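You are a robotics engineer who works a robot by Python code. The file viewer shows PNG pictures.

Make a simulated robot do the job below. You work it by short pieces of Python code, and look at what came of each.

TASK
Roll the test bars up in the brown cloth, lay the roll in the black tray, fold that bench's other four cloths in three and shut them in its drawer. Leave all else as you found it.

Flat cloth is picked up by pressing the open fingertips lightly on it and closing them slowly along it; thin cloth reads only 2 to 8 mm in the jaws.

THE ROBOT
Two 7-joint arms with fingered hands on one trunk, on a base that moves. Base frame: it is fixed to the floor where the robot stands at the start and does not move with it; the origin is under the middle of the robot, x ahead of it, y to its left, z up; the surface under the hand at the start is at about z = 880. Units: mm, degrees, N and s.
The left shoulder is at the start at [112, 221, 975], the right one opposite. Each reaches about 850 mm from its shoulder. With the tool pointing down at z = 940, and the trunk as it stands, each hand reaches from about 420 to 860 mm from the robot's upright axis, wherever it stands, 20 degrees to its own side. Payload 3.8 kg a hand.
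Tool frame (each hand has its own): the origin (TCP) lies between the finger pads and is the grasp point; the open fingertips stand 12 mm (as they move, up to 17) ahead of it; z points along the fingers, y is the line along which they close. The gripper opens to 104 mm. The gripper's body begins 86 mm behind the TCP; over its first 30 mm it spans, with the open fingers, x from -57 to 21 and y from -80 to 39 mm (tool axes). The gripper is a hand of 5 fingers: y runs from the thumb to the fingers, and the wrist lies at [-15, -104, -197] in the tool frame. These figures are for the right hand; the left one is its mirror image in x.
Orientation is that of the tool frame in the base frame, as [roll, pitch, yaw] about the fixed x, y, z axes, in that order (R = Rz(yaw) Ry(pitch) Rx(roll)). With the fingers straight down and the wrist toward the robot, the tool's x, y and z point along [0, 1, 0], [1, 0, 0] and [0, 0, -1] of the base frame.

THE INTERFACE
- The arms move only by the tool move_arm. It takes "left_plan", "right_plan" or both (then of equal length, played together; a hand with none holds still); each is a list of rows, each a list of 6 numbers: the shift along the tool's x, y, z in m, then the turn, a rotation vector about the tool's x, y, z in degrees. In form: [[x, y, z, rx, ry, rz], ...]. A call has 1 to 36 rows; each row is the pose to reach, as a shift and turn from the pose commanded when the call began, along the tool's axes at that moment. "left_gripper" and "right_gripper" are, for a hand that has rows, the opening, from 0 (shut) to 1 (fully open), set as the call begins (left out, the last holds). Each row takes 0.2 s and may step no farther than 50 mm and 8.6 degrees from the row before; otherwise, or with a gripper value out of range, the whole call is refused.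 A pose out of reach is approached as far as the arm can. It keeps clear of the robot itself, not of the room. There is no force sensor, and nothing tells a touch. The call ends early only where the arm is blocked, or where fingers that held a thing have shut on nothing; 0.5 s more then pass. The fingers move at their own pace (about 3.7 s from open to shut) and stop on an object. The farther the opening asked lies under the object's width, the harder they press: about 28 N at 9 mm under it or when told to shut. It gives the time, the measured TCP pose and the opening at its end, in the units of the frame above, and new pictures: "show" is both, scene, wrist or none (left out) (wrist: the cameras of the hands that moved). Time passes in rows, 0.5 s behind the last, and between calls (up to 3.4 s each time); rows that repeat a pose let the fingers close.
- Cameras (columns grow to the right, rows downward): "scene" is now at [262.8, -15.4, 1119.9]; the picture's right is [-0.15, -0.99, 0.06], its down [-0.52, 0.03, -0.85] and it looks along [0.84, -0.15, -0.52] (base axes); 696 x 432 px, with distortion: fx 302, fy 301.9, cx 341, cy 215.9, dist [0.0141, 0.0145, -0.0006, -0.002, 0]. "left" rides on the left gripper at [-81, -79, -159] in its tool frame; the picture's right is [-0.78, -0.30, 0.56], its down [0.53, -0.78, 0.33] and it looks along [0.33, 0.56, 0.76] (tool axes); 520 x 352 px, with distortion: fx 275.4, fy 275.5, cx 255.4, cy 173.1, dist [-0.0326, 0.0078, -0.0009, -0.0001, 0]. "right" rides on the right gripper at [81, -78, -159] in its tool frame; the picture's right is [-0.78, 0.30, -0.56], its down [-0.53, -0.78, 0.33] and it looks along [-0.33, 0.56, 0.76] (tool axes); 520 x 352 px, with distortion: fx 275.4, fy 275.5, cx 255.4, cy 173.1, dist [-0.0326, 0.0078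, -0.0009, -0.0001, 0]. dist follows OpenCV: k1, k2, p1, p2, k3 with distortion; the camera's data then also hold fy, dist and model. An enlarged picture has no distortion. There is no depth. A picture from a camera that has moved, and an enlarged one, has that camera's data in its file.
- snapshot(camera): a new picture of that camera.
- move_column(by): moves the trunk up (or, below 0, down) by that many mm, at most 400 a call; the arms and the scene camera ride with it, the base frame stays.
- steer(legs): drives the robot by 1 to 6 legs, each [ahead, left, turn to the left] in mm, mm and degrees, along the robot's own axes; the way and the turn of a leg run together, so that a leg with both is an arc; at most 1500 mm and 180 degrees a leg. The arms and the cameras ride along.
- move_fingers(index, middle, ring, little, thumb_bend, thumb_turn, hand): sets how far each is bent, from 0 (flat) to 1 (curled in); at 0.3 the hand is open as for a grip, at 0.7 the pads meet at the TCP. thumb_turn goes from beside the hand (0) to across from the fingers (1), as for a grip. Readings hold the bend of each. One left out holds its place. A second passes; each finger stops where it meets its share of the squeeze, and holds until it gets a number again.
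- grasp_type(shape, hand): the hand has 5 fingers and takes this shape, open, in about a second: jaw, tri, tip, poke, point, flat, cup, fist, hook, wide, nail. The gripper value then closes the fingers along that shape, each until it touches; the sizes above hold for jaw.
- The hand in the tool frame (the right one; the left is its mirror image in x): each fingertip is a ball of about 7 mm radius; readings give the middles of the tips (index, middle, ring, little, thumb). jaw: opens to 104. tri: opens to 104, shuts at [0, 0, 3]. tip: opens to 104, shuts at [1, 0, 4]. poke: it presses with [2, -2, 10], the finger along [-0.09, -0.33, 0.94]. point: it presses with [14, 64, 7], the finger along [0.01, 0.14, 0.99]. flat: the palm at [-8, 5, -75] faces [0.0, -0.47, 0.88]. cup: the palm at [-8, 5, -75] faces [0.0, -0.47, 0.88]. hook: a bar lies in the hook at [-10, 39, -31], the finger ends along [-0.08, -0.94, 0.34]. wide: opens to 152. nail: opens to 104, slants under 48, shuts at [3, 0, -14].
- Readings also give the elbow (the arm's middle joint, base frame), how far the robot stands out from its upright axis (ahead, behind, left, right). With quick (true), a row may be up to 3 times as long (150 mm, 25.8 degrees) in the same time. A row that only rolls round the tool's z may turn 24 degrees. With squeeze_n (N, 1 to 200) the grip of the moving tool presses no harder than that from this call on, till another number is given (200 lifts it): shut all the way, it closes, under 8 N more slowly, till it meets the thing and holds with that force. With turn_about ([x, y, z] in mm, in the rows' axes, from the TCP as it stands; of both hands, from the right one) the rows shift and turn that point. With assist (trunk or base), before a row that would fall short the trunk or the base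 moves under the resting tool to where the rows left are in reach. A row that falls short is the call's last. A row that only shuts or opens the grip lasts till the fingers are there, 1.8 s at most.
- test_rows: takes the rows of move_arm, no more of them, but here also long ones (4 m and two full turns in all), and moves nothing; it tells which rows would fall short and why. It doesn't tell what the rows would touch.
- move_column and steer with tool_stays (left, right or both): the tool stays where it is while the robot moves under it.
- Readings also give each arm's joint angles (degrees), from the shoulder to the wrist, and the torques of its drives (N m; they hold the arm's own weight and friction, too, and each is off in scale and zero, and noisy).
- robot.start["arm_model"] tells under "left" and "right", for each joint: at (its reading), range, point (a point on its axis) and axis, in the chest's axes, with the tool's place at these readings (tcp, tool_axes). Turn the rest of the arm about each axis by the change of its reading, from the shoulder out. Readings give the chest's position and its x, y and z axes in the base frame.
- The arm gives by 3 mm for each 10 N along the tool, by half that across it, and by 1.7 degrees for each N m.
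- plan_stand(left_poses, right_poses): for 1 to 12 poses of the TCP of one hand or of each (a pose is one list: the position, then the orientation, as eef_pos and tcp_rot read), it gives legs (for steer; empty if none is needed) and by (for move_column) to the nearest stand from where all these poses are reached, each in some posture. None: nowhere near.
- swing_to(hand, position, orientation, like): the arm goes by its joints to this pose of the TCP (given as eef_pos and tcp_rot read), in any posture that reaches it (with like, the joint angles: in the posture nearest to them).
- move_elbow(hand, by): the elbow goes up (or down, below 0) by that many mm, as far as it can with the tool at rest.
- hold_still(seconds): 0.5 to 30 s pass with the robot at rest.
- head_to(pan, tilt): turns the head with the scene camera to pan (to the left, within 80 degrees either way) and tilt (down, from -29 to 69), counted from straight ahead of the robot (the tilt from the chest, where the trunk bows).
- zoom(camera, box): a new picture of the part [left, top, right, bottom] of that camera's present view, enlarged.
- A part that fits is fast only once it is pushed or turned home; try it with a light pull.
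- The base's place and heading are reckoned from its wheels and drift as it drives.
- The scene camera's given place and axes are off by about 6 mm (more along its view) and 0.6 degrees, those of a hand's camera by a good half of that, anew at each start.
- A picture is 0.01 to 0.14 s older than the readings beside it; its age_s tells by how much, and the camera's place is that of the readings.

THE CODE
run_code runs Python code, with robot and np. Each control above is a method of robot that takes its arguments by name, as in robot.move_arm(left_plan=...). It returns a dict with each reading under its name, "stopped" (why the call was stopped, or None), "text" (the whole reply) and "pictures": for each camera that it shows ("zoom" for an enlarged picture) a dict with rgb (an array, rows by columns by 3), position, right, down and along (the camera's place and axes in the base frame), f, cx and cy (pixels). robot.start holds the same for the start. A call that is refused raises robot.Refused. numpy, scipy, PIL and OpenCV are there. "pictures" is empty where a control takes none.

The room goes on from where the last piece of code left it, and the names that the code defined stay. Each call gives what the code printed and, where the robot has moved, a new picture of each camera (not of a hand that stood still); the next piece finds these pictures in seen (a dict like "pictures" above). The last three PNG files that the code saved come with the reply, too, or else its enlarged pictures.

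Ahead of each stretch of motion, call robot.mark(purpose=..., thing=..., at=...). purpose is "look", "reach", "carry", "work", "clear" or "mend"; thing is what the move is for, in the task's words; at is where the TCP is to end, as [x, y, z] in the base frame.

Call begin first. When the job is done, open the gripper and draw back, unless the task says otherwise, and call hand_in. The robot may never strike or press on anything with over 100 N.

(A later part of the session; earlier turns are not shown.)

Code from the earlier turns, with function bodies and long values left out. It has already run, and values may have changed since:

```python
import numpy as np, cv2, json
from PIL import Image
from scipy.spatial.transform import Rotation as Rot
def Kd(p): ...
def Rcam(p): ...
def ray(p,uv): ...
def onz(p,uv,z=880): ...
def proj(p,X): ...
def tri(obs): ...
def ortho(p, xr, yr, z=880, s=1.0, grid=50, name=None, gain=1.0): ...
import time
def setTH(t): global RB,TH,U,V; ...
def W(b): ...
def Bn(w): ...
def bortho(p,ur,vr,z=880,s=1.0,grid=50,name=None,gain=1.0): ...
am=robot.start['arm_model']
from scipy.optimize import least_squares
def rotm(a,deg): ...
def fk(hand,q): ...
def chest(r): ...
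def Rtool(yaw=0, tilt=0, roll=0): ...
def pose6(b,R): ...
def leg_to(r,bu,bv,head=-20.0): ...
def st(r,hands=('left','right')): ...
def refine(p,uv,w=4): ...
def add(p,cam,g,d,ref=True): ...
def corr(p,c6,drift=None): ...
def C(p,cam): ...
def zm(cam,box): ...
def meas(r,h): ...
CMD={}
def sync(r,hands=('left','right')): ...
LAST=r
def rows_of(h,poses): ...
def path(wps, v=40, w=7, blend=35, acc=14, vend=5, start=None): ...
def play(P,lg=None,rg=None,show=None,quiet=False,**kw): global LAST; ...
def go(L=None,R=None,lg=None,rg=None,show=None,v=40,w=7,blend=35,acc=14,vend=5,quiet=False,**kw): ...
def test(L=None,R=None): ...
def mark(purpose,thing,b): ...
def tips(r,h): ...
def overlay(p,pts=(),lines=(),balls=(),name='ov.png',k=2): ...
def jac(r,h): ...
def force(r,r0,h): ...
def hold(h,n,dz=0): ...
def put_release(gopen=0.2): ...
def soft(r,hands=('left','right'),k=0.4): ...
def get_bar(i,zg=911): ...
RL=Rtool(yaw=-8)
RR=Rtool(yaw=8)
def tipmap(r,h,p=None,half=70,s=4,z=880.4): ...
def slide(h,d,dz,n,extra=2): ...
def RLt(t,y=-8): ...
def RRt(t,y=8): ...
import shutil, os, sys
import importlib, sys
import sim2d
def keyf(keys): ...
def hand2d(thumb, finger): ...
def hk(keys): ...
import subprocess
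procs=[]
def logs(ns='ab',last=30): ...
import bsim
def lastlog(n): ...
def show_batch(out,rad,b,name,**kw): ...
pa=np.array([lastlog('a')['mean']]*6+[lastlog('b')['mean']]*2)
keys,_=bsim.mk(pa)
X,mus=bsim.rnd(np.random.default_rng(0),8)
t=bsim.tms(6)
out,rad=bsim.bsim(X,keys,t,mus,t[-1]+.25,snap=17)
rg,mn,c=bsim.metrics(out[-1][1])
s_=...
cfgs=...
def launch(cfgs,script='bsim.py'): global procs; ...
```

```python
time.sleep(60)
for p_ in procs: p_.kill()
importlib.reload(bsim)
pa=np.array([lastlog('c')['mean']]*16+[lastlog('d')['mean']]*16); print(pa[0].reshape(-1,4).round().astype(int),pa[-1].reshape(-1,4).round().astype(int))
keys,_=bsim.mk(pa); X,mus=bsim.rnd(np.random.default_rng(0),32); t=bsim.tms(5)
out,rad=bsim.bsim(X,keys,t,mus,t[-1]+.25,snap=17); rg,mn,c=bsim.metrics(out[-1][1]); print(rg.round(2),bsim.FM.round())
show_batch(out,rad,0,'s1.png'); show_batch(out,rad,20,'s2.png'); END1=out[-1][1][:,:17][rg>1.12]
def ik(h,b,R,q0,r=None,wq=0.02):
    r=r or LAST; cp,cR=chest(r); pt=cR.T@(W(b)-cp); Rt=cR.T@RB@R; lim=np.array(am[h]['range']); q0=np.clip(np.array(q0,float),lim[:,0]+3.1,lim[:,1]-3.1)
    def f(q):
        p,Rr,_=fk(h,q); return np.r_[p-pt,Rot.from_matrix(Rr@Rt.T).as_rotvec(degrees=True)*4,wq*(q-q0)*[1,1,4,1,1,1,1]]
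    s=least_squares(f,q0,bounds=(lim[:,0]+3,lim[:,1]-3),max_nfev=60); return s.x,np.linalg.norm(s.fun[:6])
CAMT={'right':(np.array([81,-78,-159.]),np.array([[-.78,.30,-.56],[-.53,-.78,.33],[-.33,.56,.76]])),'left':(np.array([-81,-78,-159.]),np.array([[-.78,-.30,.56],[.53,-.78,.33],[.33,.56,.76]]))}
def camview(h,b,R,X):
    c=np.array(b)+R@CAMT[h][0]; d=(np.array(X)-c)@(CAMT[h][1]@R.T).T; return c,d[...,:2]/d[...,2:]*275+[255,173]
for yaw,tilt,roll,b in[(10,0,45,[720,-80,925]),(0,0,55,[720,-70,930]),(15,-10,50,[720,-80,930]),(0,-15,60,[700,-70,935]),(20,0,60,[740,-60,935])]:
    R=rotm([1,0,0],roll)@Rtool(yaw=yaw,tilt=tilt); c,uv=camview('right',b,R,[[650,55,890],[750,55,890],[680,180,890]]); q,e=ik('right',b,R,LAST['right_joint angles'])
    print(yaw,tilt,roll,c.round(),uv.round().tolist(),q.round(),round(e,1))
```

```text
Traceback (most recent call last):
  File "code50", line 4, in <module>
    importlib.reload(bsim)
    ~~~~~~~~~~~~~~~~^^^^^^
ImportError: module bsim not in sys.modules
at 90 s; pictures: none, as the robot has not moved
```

```python
import types
def load(n):
    m=types.ModuleType(n); exec(open(n+'.py').read(),m.__dict__); return m
bsim=load('bsim')
pa=np.array([lastlog('c')['mean']]*16+[lastlog('d')['mean']]*16); print(pa[0].reshape(-1,4).round().astype(int),pa[-1].reshape(-1,4).round().astype(int))
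keys,_=bsim.mk(pa); X,mus=bsim.rnd(np.random.default_rng(0),32); t=bsim.tms(5)
out,rad=bsim.bsim(X,keys,t,mus,t[-1]+.25,snap=17); rg,mn,c=bsim.metrics(out[-1][1]); print(rg.round(2),bsim.FM.round())
show_batch(out,rad,0,'s1.png'); show_batch(out,rad,20,'s2.png'); END1=out[-1][1][:,:17][rg>1.12]
def ik(h,b,R,q0,r=None,wq=0.02):
    r=r or LAST; cp,cR=chest(r); pt=cR.T@(W(b)-cp); Rt=cR.T@RB@R; lim=np.array(am[h]['range']); q0=np.clip(np.array(q0,float),lim[:,0]+3.1,lim[:,1]-3.1)
    def f(q):
        p,Rr,_=fk(h,q); return np.r_[p-pt,Rot.from_matrix(Rr@Rt.T).as_rotvec(degrees=True)*4,wq*(q-q0)*[1,1,4,1,1,1,1]]
    s=least_squares(f,q0,bounds=(lim[:,0]+3,lim[:,1]-3),max_nfev=60); return s.x,np.linalg.norm(s.fun[:6])
CAMT={'right':(np.array([81,-78,-159.]),np.array([[-.78,.30,-.56],[-.53,-.78,.33],[-.33,.56,.76]])),'left':(np.array([-81,-78,-159.]),np.array([[-.78,-.30,.56],[.53,-.78,.33],[.33,.56,.76]]))}
def camview(h,b,R,X):
    c=np.array(b)+R@CAMT[h][0]; d=(np.array(X)-c)@(CAMT[h][1]@R.T).T; return c,d[...,:2]/d[...,2:]*275+[255,173]
for yaw,tilt,roll,b in[(10,0,45,[720,-80,925]),(0,0,55,[720,-70,930]),(15,-10,50,[720,-80,930]),(0,-15,60,[700,-70,935]),(20,0,60,[740,-60,935])]:
    R=rotm([1,0,0],roll)@Rtool(yaw=yaw,tilt=tilt); c,uv=camview('right',b,R,[[650,55,890],[750,55,890],[680,180,890]]); q,e=ik('right',b,R,LAST['right_joint angles'])
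    print(yaw,tilt,roll,c.round(),uv.round().tolist(),q.round(),round(e,1))
```

```text
[[649  22 689  14]
 [662  23 686   3]
 [675  20 696   2]
 [689  16 718   8]
 [710  18 751  13]] [[648  21 688   9]
 [663  24 688   6]
 [678  18 701   6]
 [699  13 732   6]
 [717  18 761  13]]
[1.15 1.15 1.12 1.09 1.16 1.15 1.12 1.09 1.15 1.15 1.15 1.11 1.01 1.13
 1.14 1.14 1.14 1.15 1.14 1.14 1.12 1.11 1.14 1.15 1.15 1.15 1.14 1.14
 1.15 1.15 1.13 1.15] [10. 10. 11. 10. 11. 10. 14. 13. 11. 12. 11. 10. 13. 10. 12. 11. 11. 10.
 10. 13. 11. 14. 12. 11. 12. 10. 12. 12. 11. 10. 12. 10.]
10 0 45 [ 629. -146. 1084.] [[70.0, 265.0], [151.0, 180.0], [17.0, 198.0]] [  34.   51.  -33.   86.  -89.   41. -169.] 19.9
0 0 55 [ 642. -154. 1088.] [[110.0, 302.0], [166.0, 203.0], [49.0, 247.0]] [  96.   56. -127.   80. -161.  -23.  -47.] 0.1
15 -10 50 [ 652. -168. 1090.] [[99.0, 243.0], [177.0, 172.0], [68.0, 177.0]] [  37.   47.  -29.   83.  -90.   54. -169.] 50.4
0 -15 60 [ 666. -180. 1092.] [[154.0, 251.0], [203.0, 169.0], [113.0, 198.0]] [  33.   35.  -13.   73.  -89.   70. -169.] 17.7
20 0 60 [ 639. -173. 1057.] [[93.0, 308.0], [182.0, 226.0], [69.0, 244.0]] [  84.   49. -117.   63. -150.  -44.  -70.] 0.0
at 90 s; pictures: s1.png, s2.png
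```

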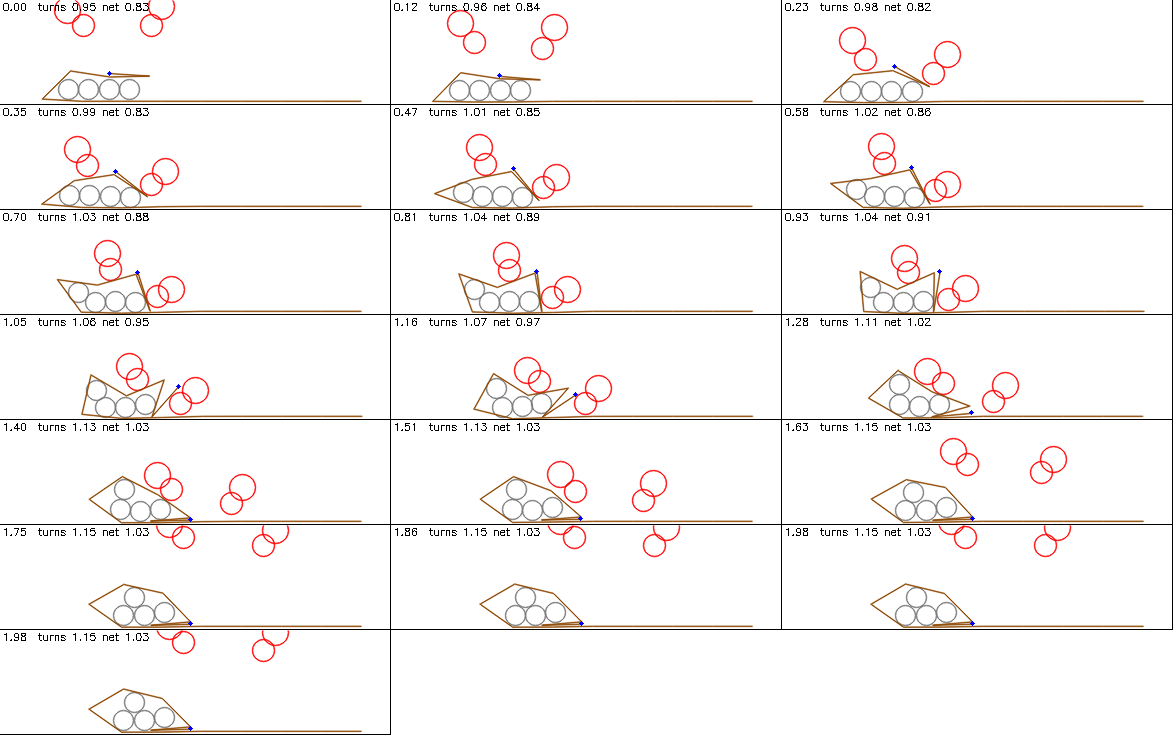

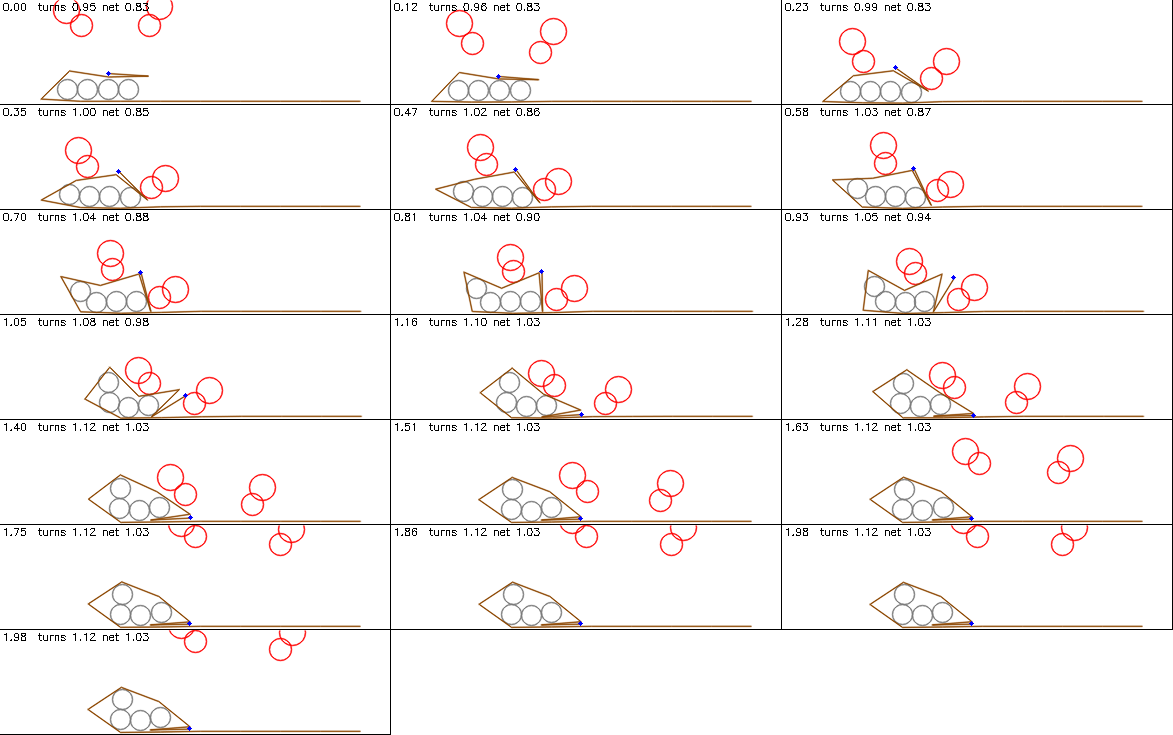

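```python
q0=np.array(LAST['right_joint angles']); cand=[]
for yaw in(0,15,30):
  for tilt in(-10,5,20):
    for roll in(10,25,40):
      for b in([700,-170,925],[760,-170,925],[700,-250,925],[760,-250,925]):
        R=rotm([1,0,0],roll)@Rtool(yaw=yaw,tilt=tilt); c,uv=camview('right',b,R,[[630,55,890],[790,55,890],[700,180,900]])
        if uv.min()<12 or uv[:,0].max()>230 or uv[:,1].max()>335: continue
        q,e=ik('right',b,R,q0)
        if e<1 and q[5]>15: cand.append((round(np.abs(q-q0).max()),yaw,tilt,roll,b,c.round().tolist(),round(np.degrees(np.arctan2(c[2]-890,55-c[1]))),q.round().tolist()))
for c in sorted(cand)[:12]: print(c)
```

```text
at 90 s; pictures: none, as the robot has not moved
```

```python
cand=[]
for yaw in(0,15,30,45):
  for tilt in(-15,0,15):
    for roll in(0,15,30,45):
      for b in([700,-100,925],[760,-100,925],[700,-170,925],[760,-170,925],[640,-170,925]):
        R=rotm([1,0,0],roll)@Rtool(yaw=yaw,tilt=tilt); c,uv=camview('right',b,R,[[630,55,890],[760,55,890]])
        if uv.min()<8 or uv[:,0].max()>230 or uv[:,1].max()>340: continue
        q,e=ik('right',b,R,q0)
        if e<1: cand.append((round(np.abs(q-q0).max()),yaw,tilt,roll,b,c.round().tolist(),round(np.degrees(np.arctan2(c[2]-890,55-c[1]))),q.round().tolist()))
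for c in sorted(cand)[:25]: print(c)
```

```text
(39, 0, 0, 30, [700, -100, 925], [622.0, -109.0, 1103.0], 52, [95.0, 65.0, -113.0, 94.0, -83.0, 22.0, -146.0])
(49, 15, -15, 15, [700, -100, 925], [646.0, -78.0, 1111.0], 59, [91.0, 55.0, -101.0, 82.0, -80.0, 48.0, -169.0])
(51, 0, -15, 30, [700, -100, 925], [666.0, -117.0, 1116.0], 53, [95.0, 57.0, -111.0, 79.0, -59.0, 40.0, -168.0])
(55, 0, 15, 45, [700, -100, 925], [584.0, -137.0, 1077.0], 44, [90.0, 70.0, -118.0, 98.0, -71.0, -5.0, -152.0])
(58, 30, 15, 15, [700, -100, 925], [559.0, -123.0, 1057.0], 43, [106.0, 64.0, -133.0, 95.0, -161.0, -9.0, -96.0])
(59, 0, 15, 45, [640, -170, 925], [524.0, -207.0, 1077.0], 35, [89.0, 85.0, -117.0, 104.0, -149.0, -8.0, -81.0])
(70, 15, 15, 45, [700, -100, 925], [567.0, -160.0, 1053.0], 37, [85.0, 68.0, -116.0, 90.0, -129.0, -20.0, -105.0])
(72, 30, 15, 30, [700, -100, 925], [559.0, -156.0, 1046.0], 37, [89.0, 66.0, -118.0, 88.0, -152.0, -22.0, -101.0])
(76, 15, 15, 45, [640, -170, 925], [507.0, -230.0, 1053.0], 30, [84.0, 82.0, -116.0, 95.0, -146.0, -27.0, -94.0])
(78, 45, 15, 15, [700, -100, 925], [560.0, -159.0, 1047.0], 36, [105.0, 59.0, -136.0, 84.0, -161.0, -28.0, -102.0])
(79, 30, 15, 30, [640, -170, 925], [499.0, -226.0, 1046.0], 29, [93.0, 80.0, -123.0, 93.0, -161.0, -30.0, -97.0])
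(88, 30, 15, 45, [700, -100, 925], [559.0, -186.0, 1028.0], 30, [81.0, 63.0, -116.0, 79.0, -139.0, -38.0, -104.0])
(89, 45, 15, 15, [700, -170, 925], [560.0, -229.0, 1047.0], 29, [107.0, 61.0, -140.0, 75.0, -161.0, -39.0, -103.0])
(90, 45, 15, 30, [700, -100, 925], [560.0, -188.0, 1028.0], 30, [86.0, 61.0, -117.0, 76.0, -157.0, -41.0, -103.0])
(92, 45, 0, 30, [700, -100, 925], [588.0, -178.0, 1064.0], 37, [106.0, 51.0, -141.0, 73.0, -161.0, -42.0, -90.0])
(95, 30, 15, 45, [640, -170, 925], [499.0, -256.0, 1028.0], 24, [80.0, 76.0, -116.0, 84.0, -147.0, -45.0, -100.0])
(97, 45, 15, 30, [640, -170, 925], [500.0, -258.0, 1028.0], 24, [90.0, 73.0, -123.0, 81.0, -161.0, -48.0, -104.0])
(102, 45, 15, 30, [700, -170, 925], [560.0, -258.0, 1028.0], 24, [85.0, 62.0, -117.0, 64.0, -161.0, -52.0, -100.0])
(103, 45, 0, 30, [700, -170, 925], [588.0, -248.0, 1064.0], 30, [103.0, 53.0, -143.0, 62.0, -161.0, -54.0, -91.0])
(104, 45, 0, 45, [700, -100, 925], [588.0, -211.0, 1039.0], 29, [86.0, 54.0, -120.0, 62.0, -161.0, -55.0, -90.0])
(106, 45, 15, 45, [700, -100, 925], [560.0, -212.0, 1002.0], 23, [78.0, 56.0, -115.0, 65.0, -143.0, -56.0, -106.0])
(110, 45, -15, 45, [700, -100, 925], [619.0, -199.0, 1071.0], 35, [99.0, 43.0, -140.0, 56.0, -161.0, -60.0, -82.0])
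(110, 45, 0, 45, [640, -170, 925], [528.0, -281.0, 1039.0], 24, [92.0, 65.0, -129.0, 69.0, -161.0, -61.0, -94.0])
(112, 45, 15, 45, [640, -170, 925], [500.0, -282.0, 1002.0], 18, [77.0, 68.0, -116.0, 70.0, -148.0, -63.0, -106.0])
(117, 45, 0, 45, [700, -170, 925], [588.0, -281.0, 1039.0], 24, [83.0, 52.0, -120.0, 48.0, -161.0, -68.0, -88.0])
at 90 s; pictures: none, as the robot has not moved
```

```python
def tf(th,fi,v=178,yaw=0):
    th=np.array(th,float); fi=np.array(fi,float); d=fi-th; tilt=np.degrees(np.arctan2(d[1],d[0])); R=Rtool(yaw=yaw,tilt=tilt); c=(th+fi)/2
    return (np.array([c[0],v,c[1]+878])-6.5*R[:,2],R)
soft(LAST,k=0.6)
Rpark=rotm([1,0,0],22)@Rtool(yaw=5)
k1=tf((647,22),(684,11)); mark('reach','brown cloth',k1[0])
r=go(L=[(np.r_[700,220,945],Rtool(tilt=-10)),(k1[0]+[0,0,32],k1[1]),(k1[0]+[0,0,12],k1[1])],R=[(np.r_[720,-30,955],rotm([1,0,0],12)@Rtool(yaw=6)),(np.r_[705,-70,950],Rpark),(np.r_[700,-80,945],Rpark)],lg=0.18,v=25,vend=4)
soft(r,k=0.5)
Zb=zm('scene',[280,205,440,305]); Zl=zm('left',[150,90,450,330]); Zr=zm('right',[0,100,220,352])
```

```text
left t 92.3 at [666.7 177.8 912.6] err [-0.7 -0.2 -0.1] rot err [ 0.  -0.2  0.1] open 18.6 q [101, 22, -115, 85, 79, -60, 69]
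right t 92.3 at [699.8 -80.6 944.6] err [-0.2 -0.6 -0.4] rot err [-0.1  0.   0.2] open 34.7 q [99, 63, -113, 98, -98, 28, -138]
at 92 s; pictures: scene, right, left, 142_zoom.png, 143_zoom.png, 144_zoom.png
```

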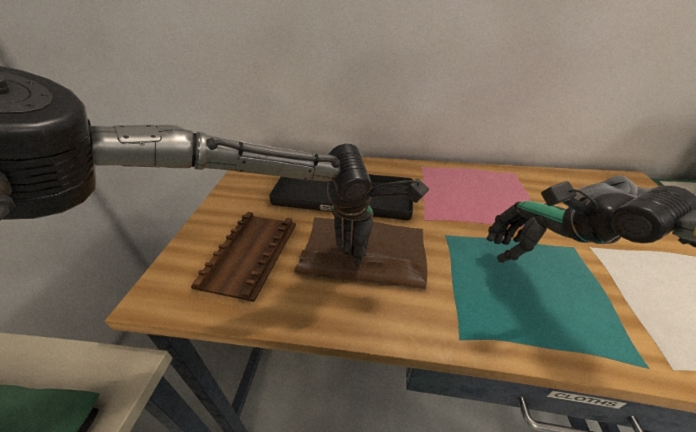

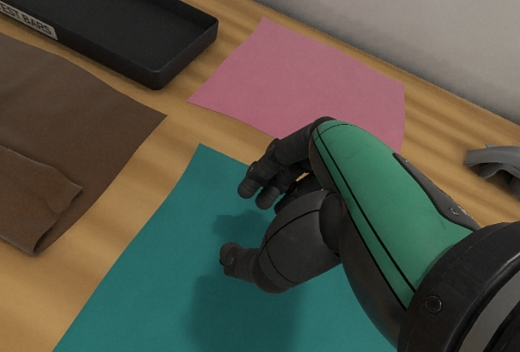

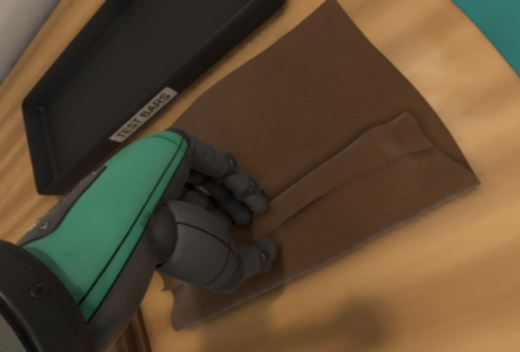

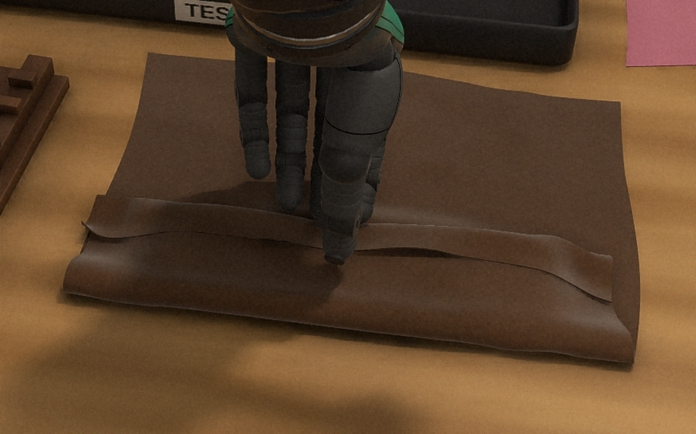

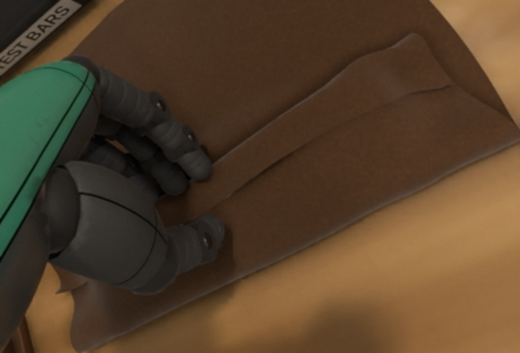

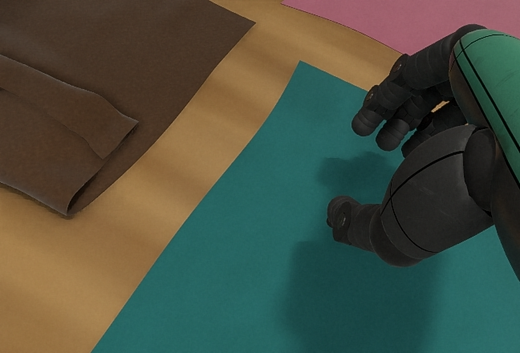

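```python
r0=r
k2=tf((659,22.5),(685,8)); mark('work','brown cloth',k2[0])
r=go(L=[k1,k2],lg=0.115,v=5,w=3,acc=3,vend=2,blend=5); print(force(r,r0,'left'),tips(r,'left').round(1))
def views(sb=[280,205,440,305],lb=[150,90,450,330],g=1.5):
    a=zm('scene',sb); b=zm('left',lb); c=zm('right',[0,100,220,290])
    f=lambda p:np.clip(p['rgb']*g,0,255).astype(np.uint8)
    Image.fromarray(f(a)).save('v1.png'); Image.fromarray(np.hstack([f(b),f(c)])).save('v2.png'); return a,b,c
Zb,Zl,Zr=views()
```

```text
left t 94.4 at [674.9 177.1 899.9] err [-0.2 -0.9  1. ] rot err [ 0.   0.4 -0. ] open 9.9 q [95, 15, -110, 66, 93, -68, 51]
[1.7 0.5 2.4] [[682.  170.5 891.7]
 [682.4 187.7 891.9]
 [680.3 203.8 896.8]
 [687.6 219.6 906.6]
 [663.4 177.1 902.9]]
at 95 s; pictures: scene, left, v1.png, v2.png
```

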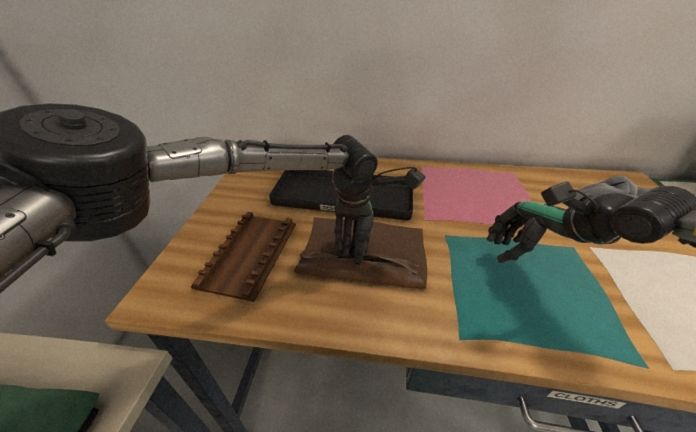

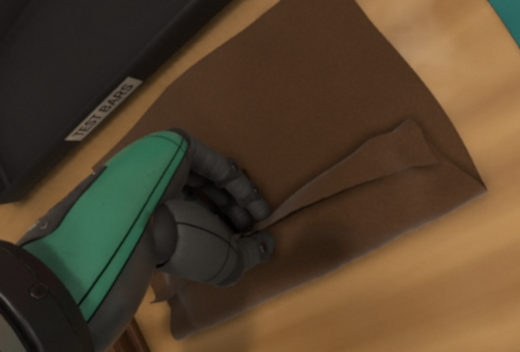

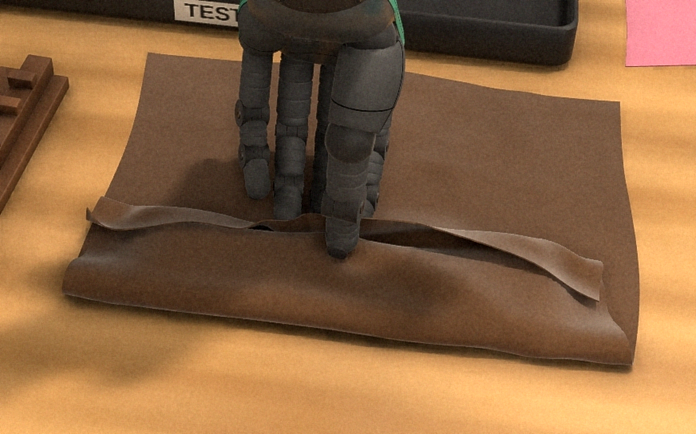

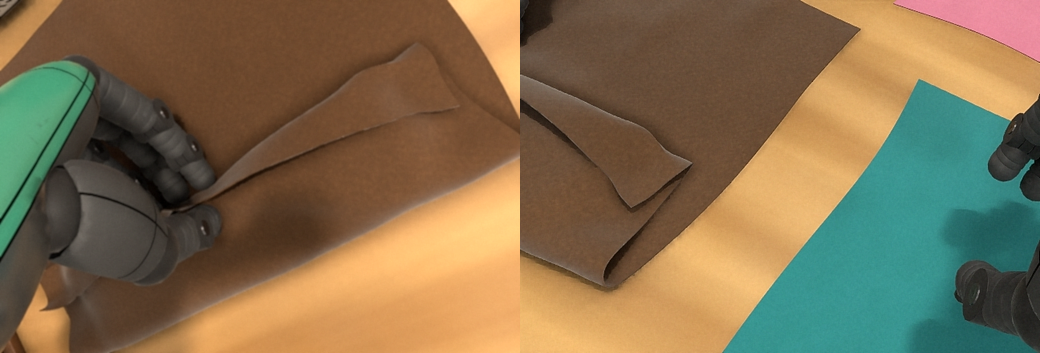

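```python
k3=tf((675,19),(700,8)); k35=tf((684,17),(712,8))
r=go(L=[k3,k35],lg=0.13,v=4,w=3,acc=3,vend=2,blend=5); print(force(r,r0,'left'),tips(r,'left').round(1))
Zb,Zl,Zr=views()
```

```text
left t 96.4 at [700.4 177.5 899.2] err [ 0.5 -0.5  2.5] rot err [ 0.   0.2 -0.1] open 14.3 q [98, 17, -114, 72, 84, -59, 59]
[1.4 0.1 4.9] [[711.3 171.7 890.8]
 [712.7 188.6 891.6]
 [713.1 204.6 894.5]
 [719.4 220.5 905.3]
 [687.7 178.  901.3]]
at 96 s; pictures: scene, left, v1.png, v2.png
```

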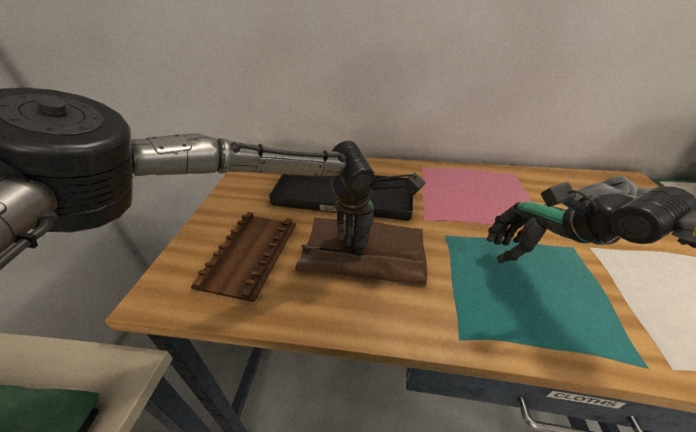

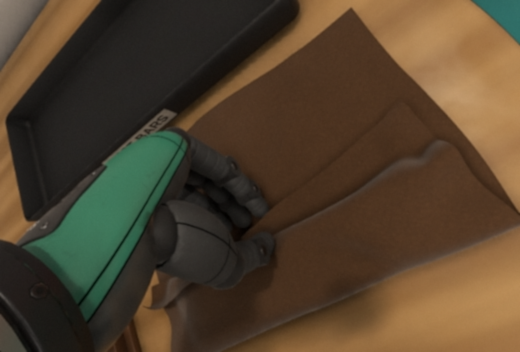

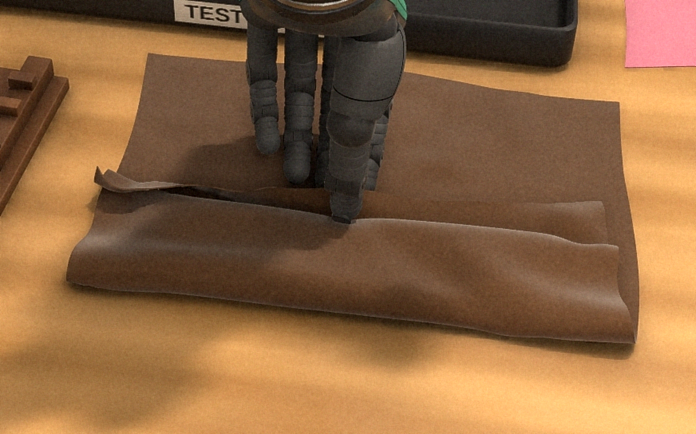

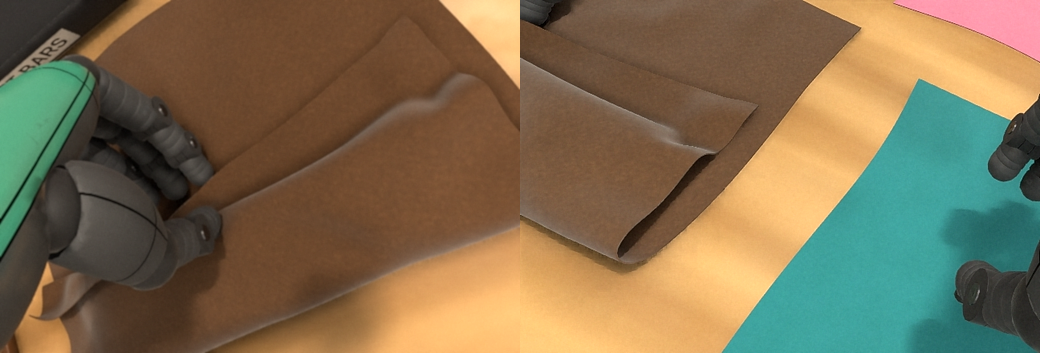

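```python
def maps(z=881,ur=(610,830),vr=(30,330),s=2.6,hands=('left',)):
    a=bortho(zm('scene',[280,205,440,305]),ur,vr,z=z,s=s,grid=20,gain=1.7); Image.fromarray(a).save('o1.png')
    b=bortho(C(robot.snapshot(camera='left')['pictures']['left'],'left'),ur,vr,z=z,s=s,grid=20,gain=1.7)
    for t in tips(LAST,'left'): cv2.circle(b,(int((vr[1]-t[1])*s),int((ur[1]-t[0])*s)),int(7*s),(0,255,255),1)
    Image.fromarray(b).save('o2.png')
maps(); print(Bn(C(seen['left'],'left')['position']),Bn(Zb['position']))
z_=zm('left',[190,190,330,290]); Image.fromarray(np.clip(z_['rgb']*2.0,0,255).astype(np.uint8)).save('o3.png')
```

```text
[ 675.46479278   95.96675612 1076.20119789] [ 253.81857612  147.33641347 1356.82098601]
at 96 s; pictures: o1.png, o2.png, o3.png
```

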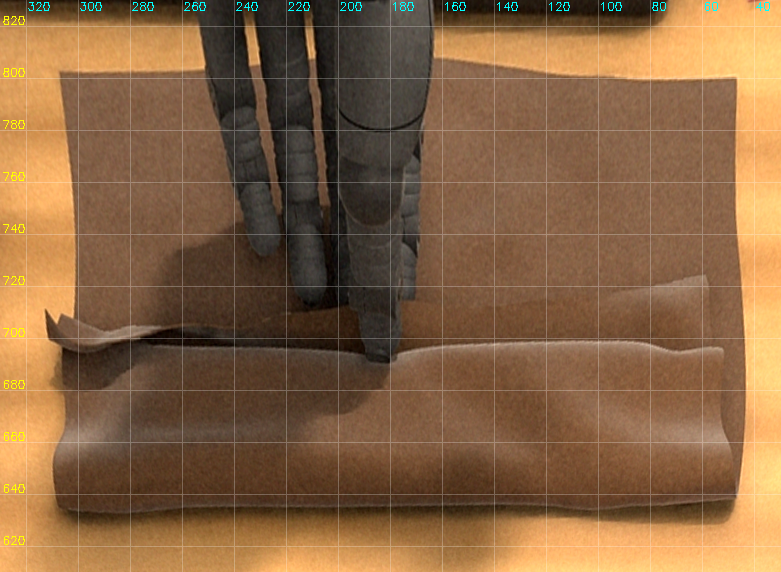

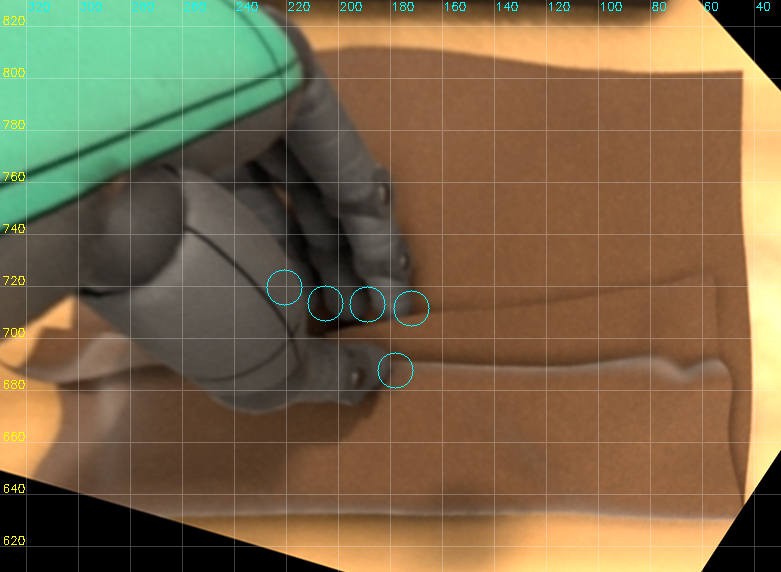

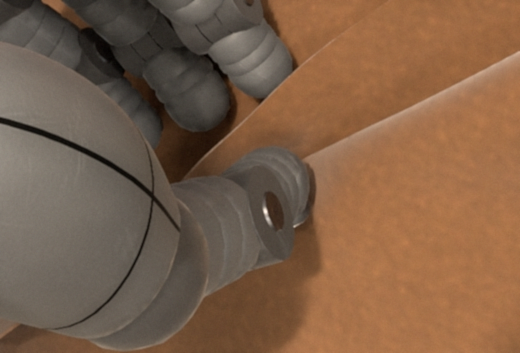

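```python
a=tf((640,22.5),(709,8.0)); cur=CMD['left']
mark('work','brown cloth',tf((669,21),(709,8))[0])
# lift, open on the way back, land again
go(L=[(cur[0]+[0,0,16],cur[1])],v=9,acc=6,vend=5,quiet=True)
r=go(L=[(a[0]+[0,0,19],a[1]),(a[0]+[0,0,4],a[1])],lg=0.49,v=7,acc=5,vend=3,blend=8); r0=r
r=go(L=[a],v=3,acc=2,vend=1); print(force(r,r0,'left'),tips(r,'left').round(1))
Zb,Zl,Zr=views()
```

```text
left t 99.3 at [675.2 177.4 904.1] err [-0.6 -0.6  0.5] rot err [-0.2  0.3 -0. ] open 50.5 q [101, 22, -117, 86, 73, -57, 73]
left t 100.0 at [675.7 177.4 901.5] err [-0.2 -0.6  1.9] rot err [-0.2  0.2 -0. ] open 50.2 q [101, 21, -117, 86, 73, -56, 73]
[-0.6  0.8  4.4] [[705.4 171.3 891.5]
 [706.4 187.7 890.7]
 [708.1 206.  893.8]
 [712.9 219.1 906. ]
 [641.  177.3 905. ]]
at 100 s; pictures: scene, left, v1.png, v2.png
```

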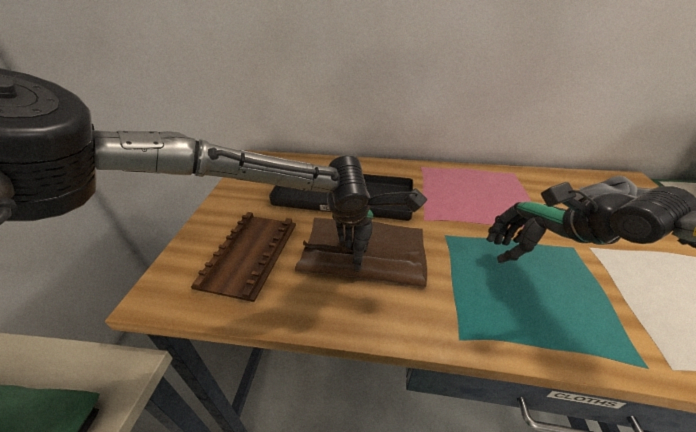

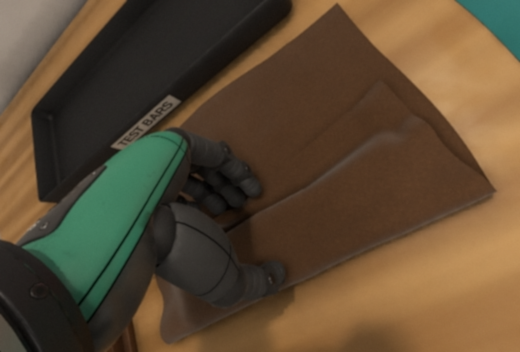

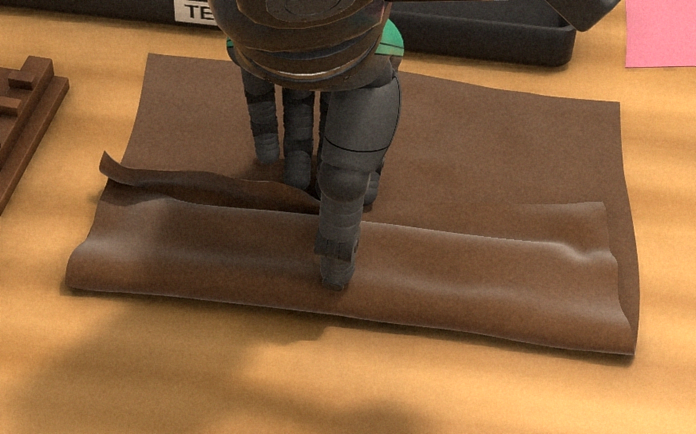

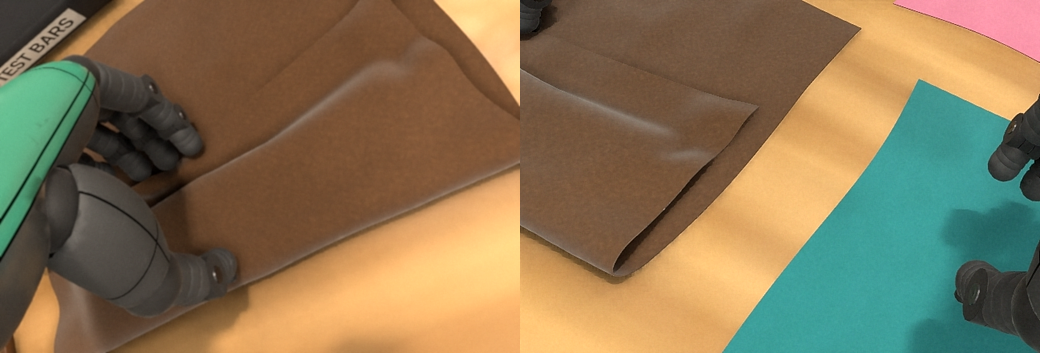

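```python
rows=[tf((640,20),(709,8.5))]
r=play({'left':rows},quiet=True)
rows=[tf((640+29*min(1,(i+2.0)/5.2),20),(709,8.5)) for i in range(6)]
r=play({'left':rows},lg=0.21); print(force(r,r0,'left'),tips(r,'left').round(1))
Zb,Zl,Zr=views()
```

```text
left t 102.4 at [691.3 177.7 900.7] err [ 0.5 -0.3  2.2] rot err [-0.2 -0.   0.3] open 13.6 q [99, 19, -114, 78, 80, -58, 65]
[2.  0.7 4.3] [[697.  171.7 895.7]
 [701.9 188.3 894.8]
 [698.6 205.7 898.6]
 [702.9 220.6 909.2]
 [683.4 176.6 903.1]]
at 103 s; pictures: scene, left, v1.png, v2.png
```

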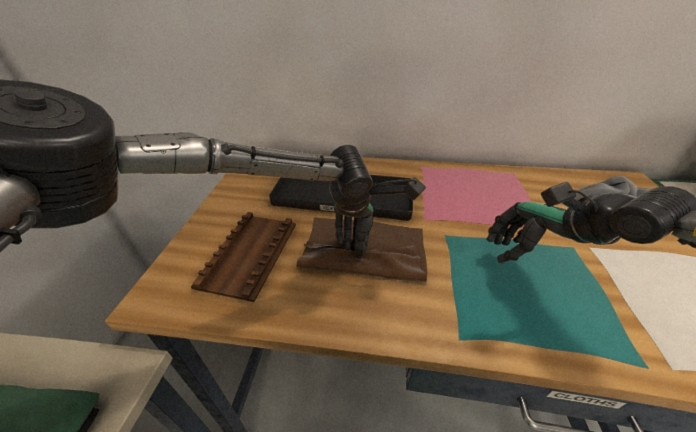

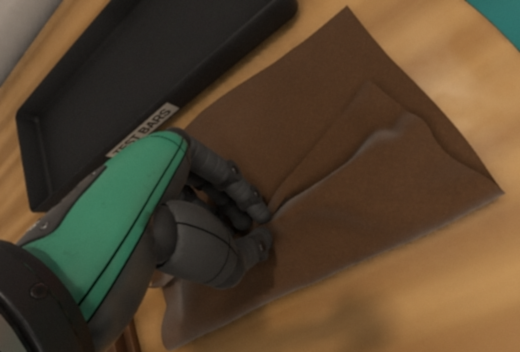

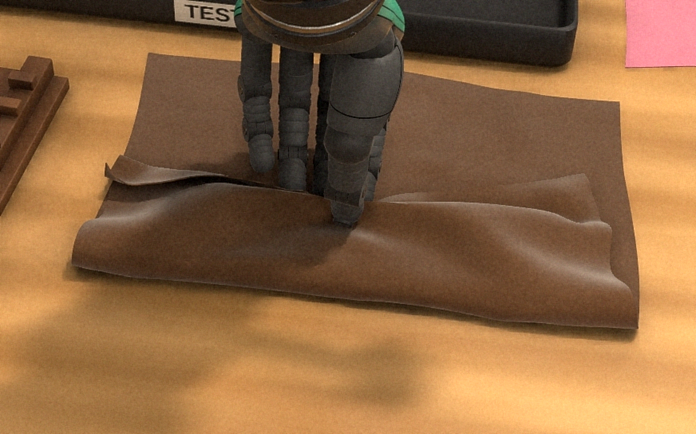

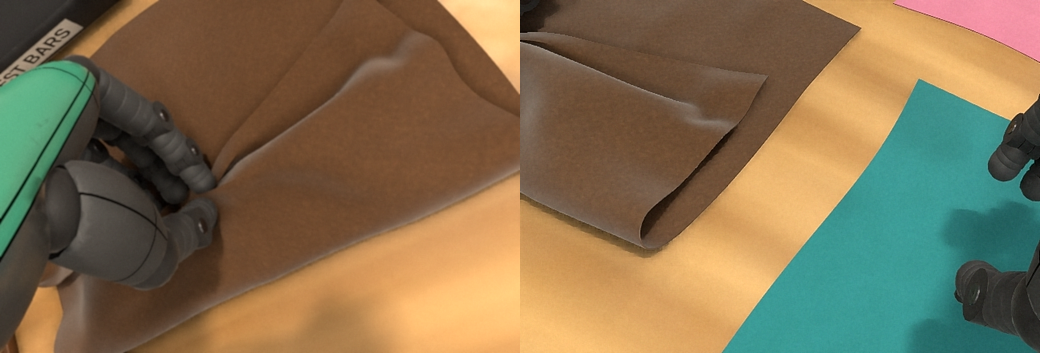

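```python
maps(); print(r['left_bend'],r['left_fingertips'])
z_=zm('left',[190,160,370,280]); z2_=zm('right',[0,130,130,260]); Image.fromarray(np.clip(np.hstack([z_['rgb'],z2_['rgb']])*2.0,0,255).astype(np.uint8)).save('o3.png')
```

```text
[0.71, 0.68, 0.7, 0.7, 0.64, 1.0] [[-6.0, 6.8, 3.3], [10.6, 11.8, 2.7], [28.0, 7.7, -0.1], [42.8, 8.9, -11.6], [-1.0, -8.3, -0.1]]
at 104 s; pictures: o1.png, o2.png, o3.png
```

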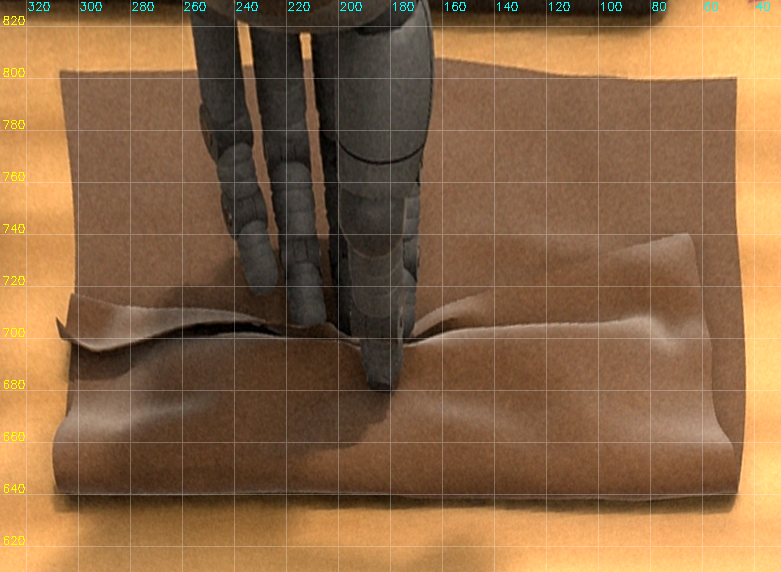

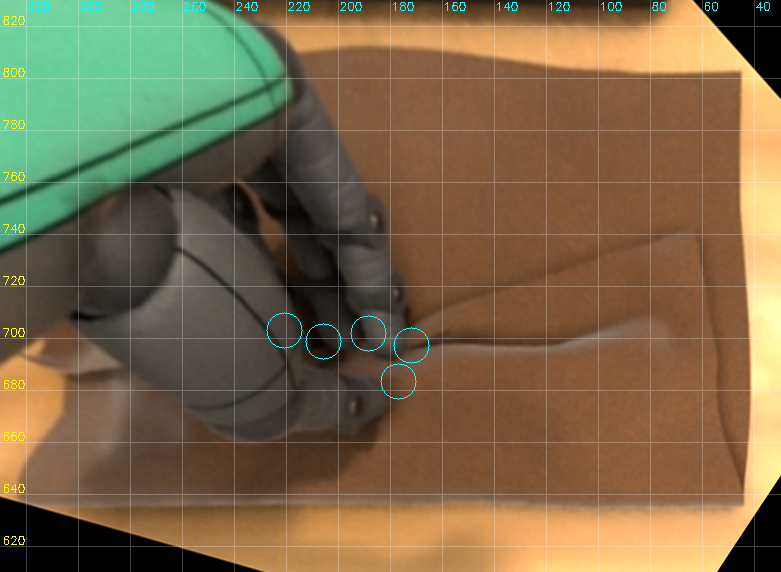

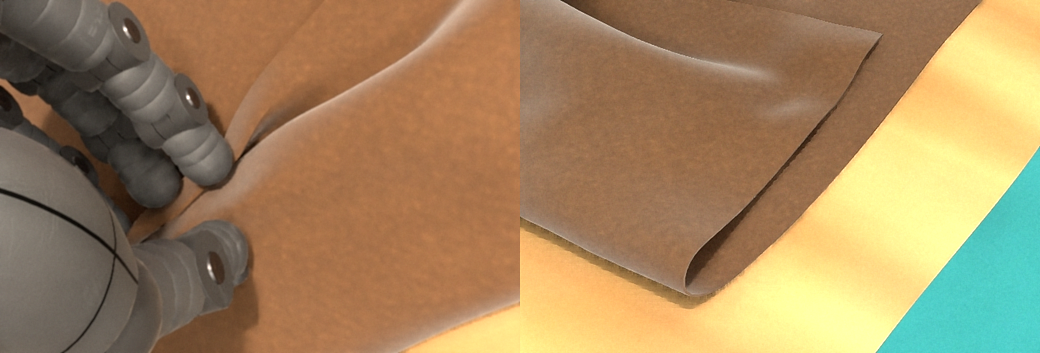

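```python
cur=CMD['left']; mark('clear','brown cloth',cur[0]+[0,0,20])
play({'left':[(cur[0]+[0,0,dz],cur[1]) for dz in (2,3,6,12,20)]},lg=0.27,quiet=True)
mark('reach','brown cloth',[780,286,895])
r=go(L=[(np.r_[740,250,945],RLt(-5)),(np.r_[780,287,935],RL),(np.r_[780,287,903],RL)],R=[(np.r_[740,10,950],rotm([1,0,0],10)@RR),(np.r_[780,68,935],RR),(np.r_[780,68,903],RR)],lg=0.27,rg=0.27,v=25,vend=3,blend=20)
soft(r,k=0.7)
Image.fromarray(np.hstack([tipmap(r,'left'),tipmap(r,'right')])).save('o1.png')
```

```text
left t 108.8 at [779.6 286.6 903.2] err [-0.4 -0.4  0.2] rot err [0.1 0.1 0. ] open 30.4 q [97, 31, -116, 73, 70, -39, 51]
right t 108.8 at [780.4  67.3 903.5] err [ 0.4 -0.7  0.5] rot err [-0.1  0.2 -0.2] open 28.5 q [95, 22, -114, 70, -114, 43, -121]
at 109 s; pictures: scene, right, left, o1.png
```

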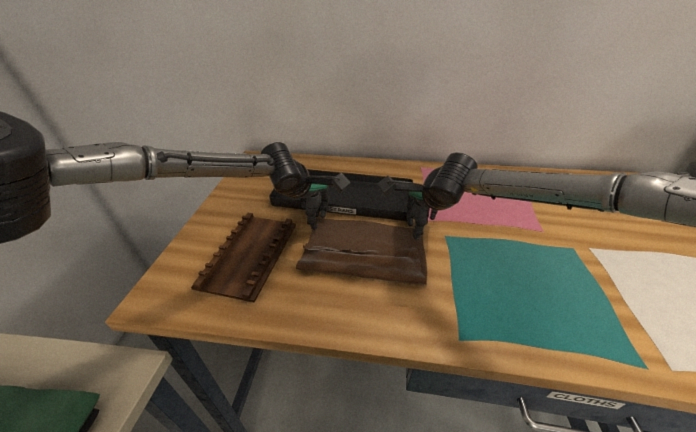

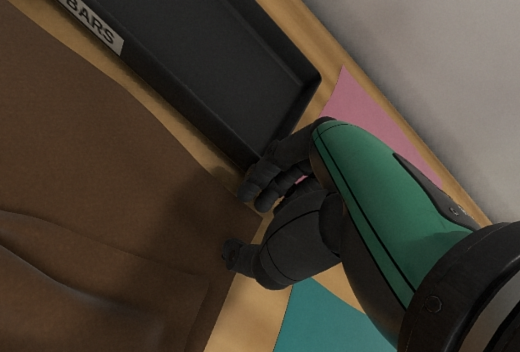

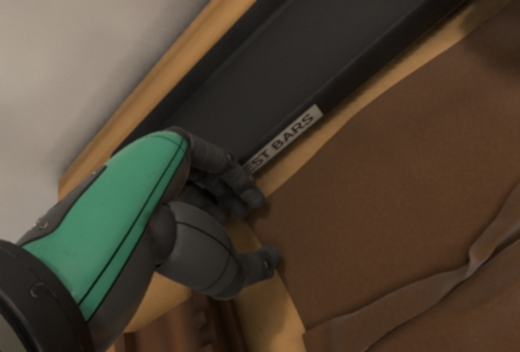

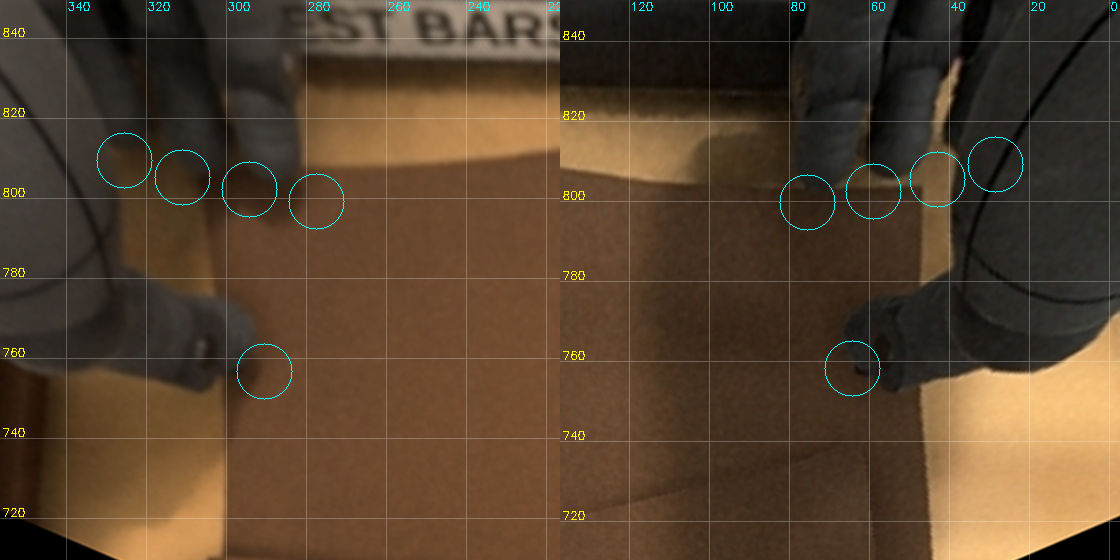

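```python
r0=r
r=go(L=[(np.r_[783.5,286.6,891.5],RL)],R=[(np.r_[781,68,891.5],RR)],v=6,acc=4,vend=1.5)
for h in('left','right'): print(force(r,r0,h),r[h+'_fingertips'])
```

```text
left t 110.1 at [784.5 286.  894.9] err [ 1.  -0.6  3.4] rot err [-0.  -0.3 -0. ] open 25.4 q [95, 30, -116, 71, 70, -37, 50]
right t 110.1 at [780.5  67.4 894.3] err [-0.5 -0.6  2.8] rot err [-0.1  0.1 -0.2] open 28.8 q [94, 21, -114, 69, -114, 42, -121]
[-1.   0.9  8.1] [[-5.9, 18.7, 3.2], [10.6, 17.8, 3.1], [28.2, 17.4, 1.1], [41.6, 19.5, -12.0], [-1.2, -13.3, 0.8]]
[-1.1 -0.2  4.3] [[5.3, 20.4, 3.8], [-11.2, 20.8, 4.5], [-27.6, 21.7, 0.2], [-42.4, 23.4, -11.3], [0.0, -22.2, 3.0]]
at 110 s; pictures: scene, right, left
```

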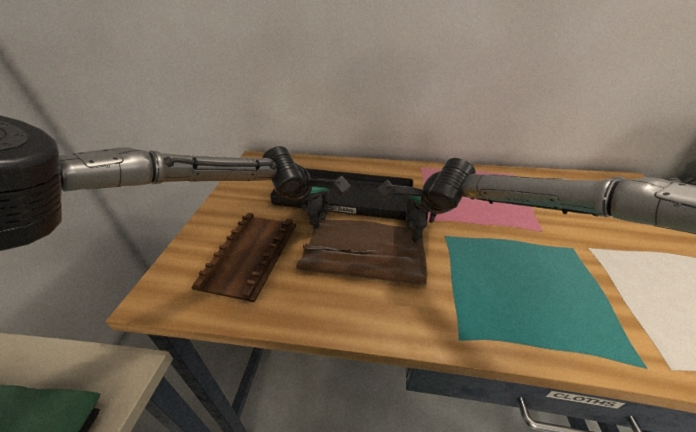

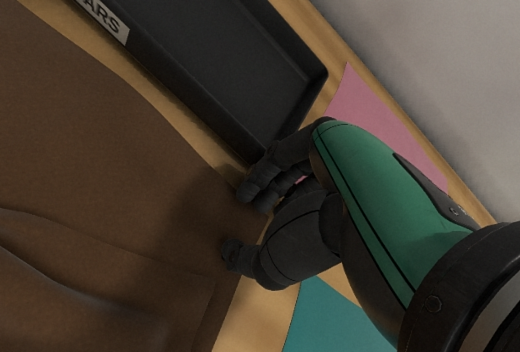

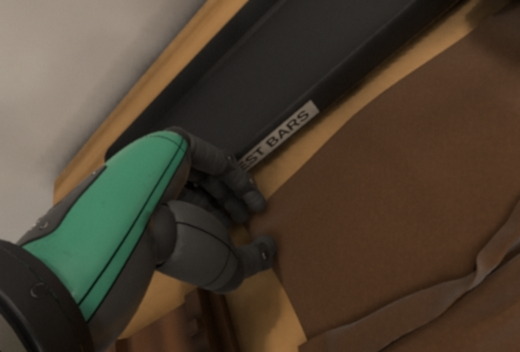

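```python
def tipzoom(g=1.8):
    a=zm('left',[200,165,330,290]); b=zm('right',[185,165,315,290]); Image.fromarray(np.clip(np.hstack([a['rgb'],b['rgb']])*g,0,255).astype(np.uint8)).save('o1.png')
tipzoom()
```

```text
at 110 s; pictures: o1.png
```

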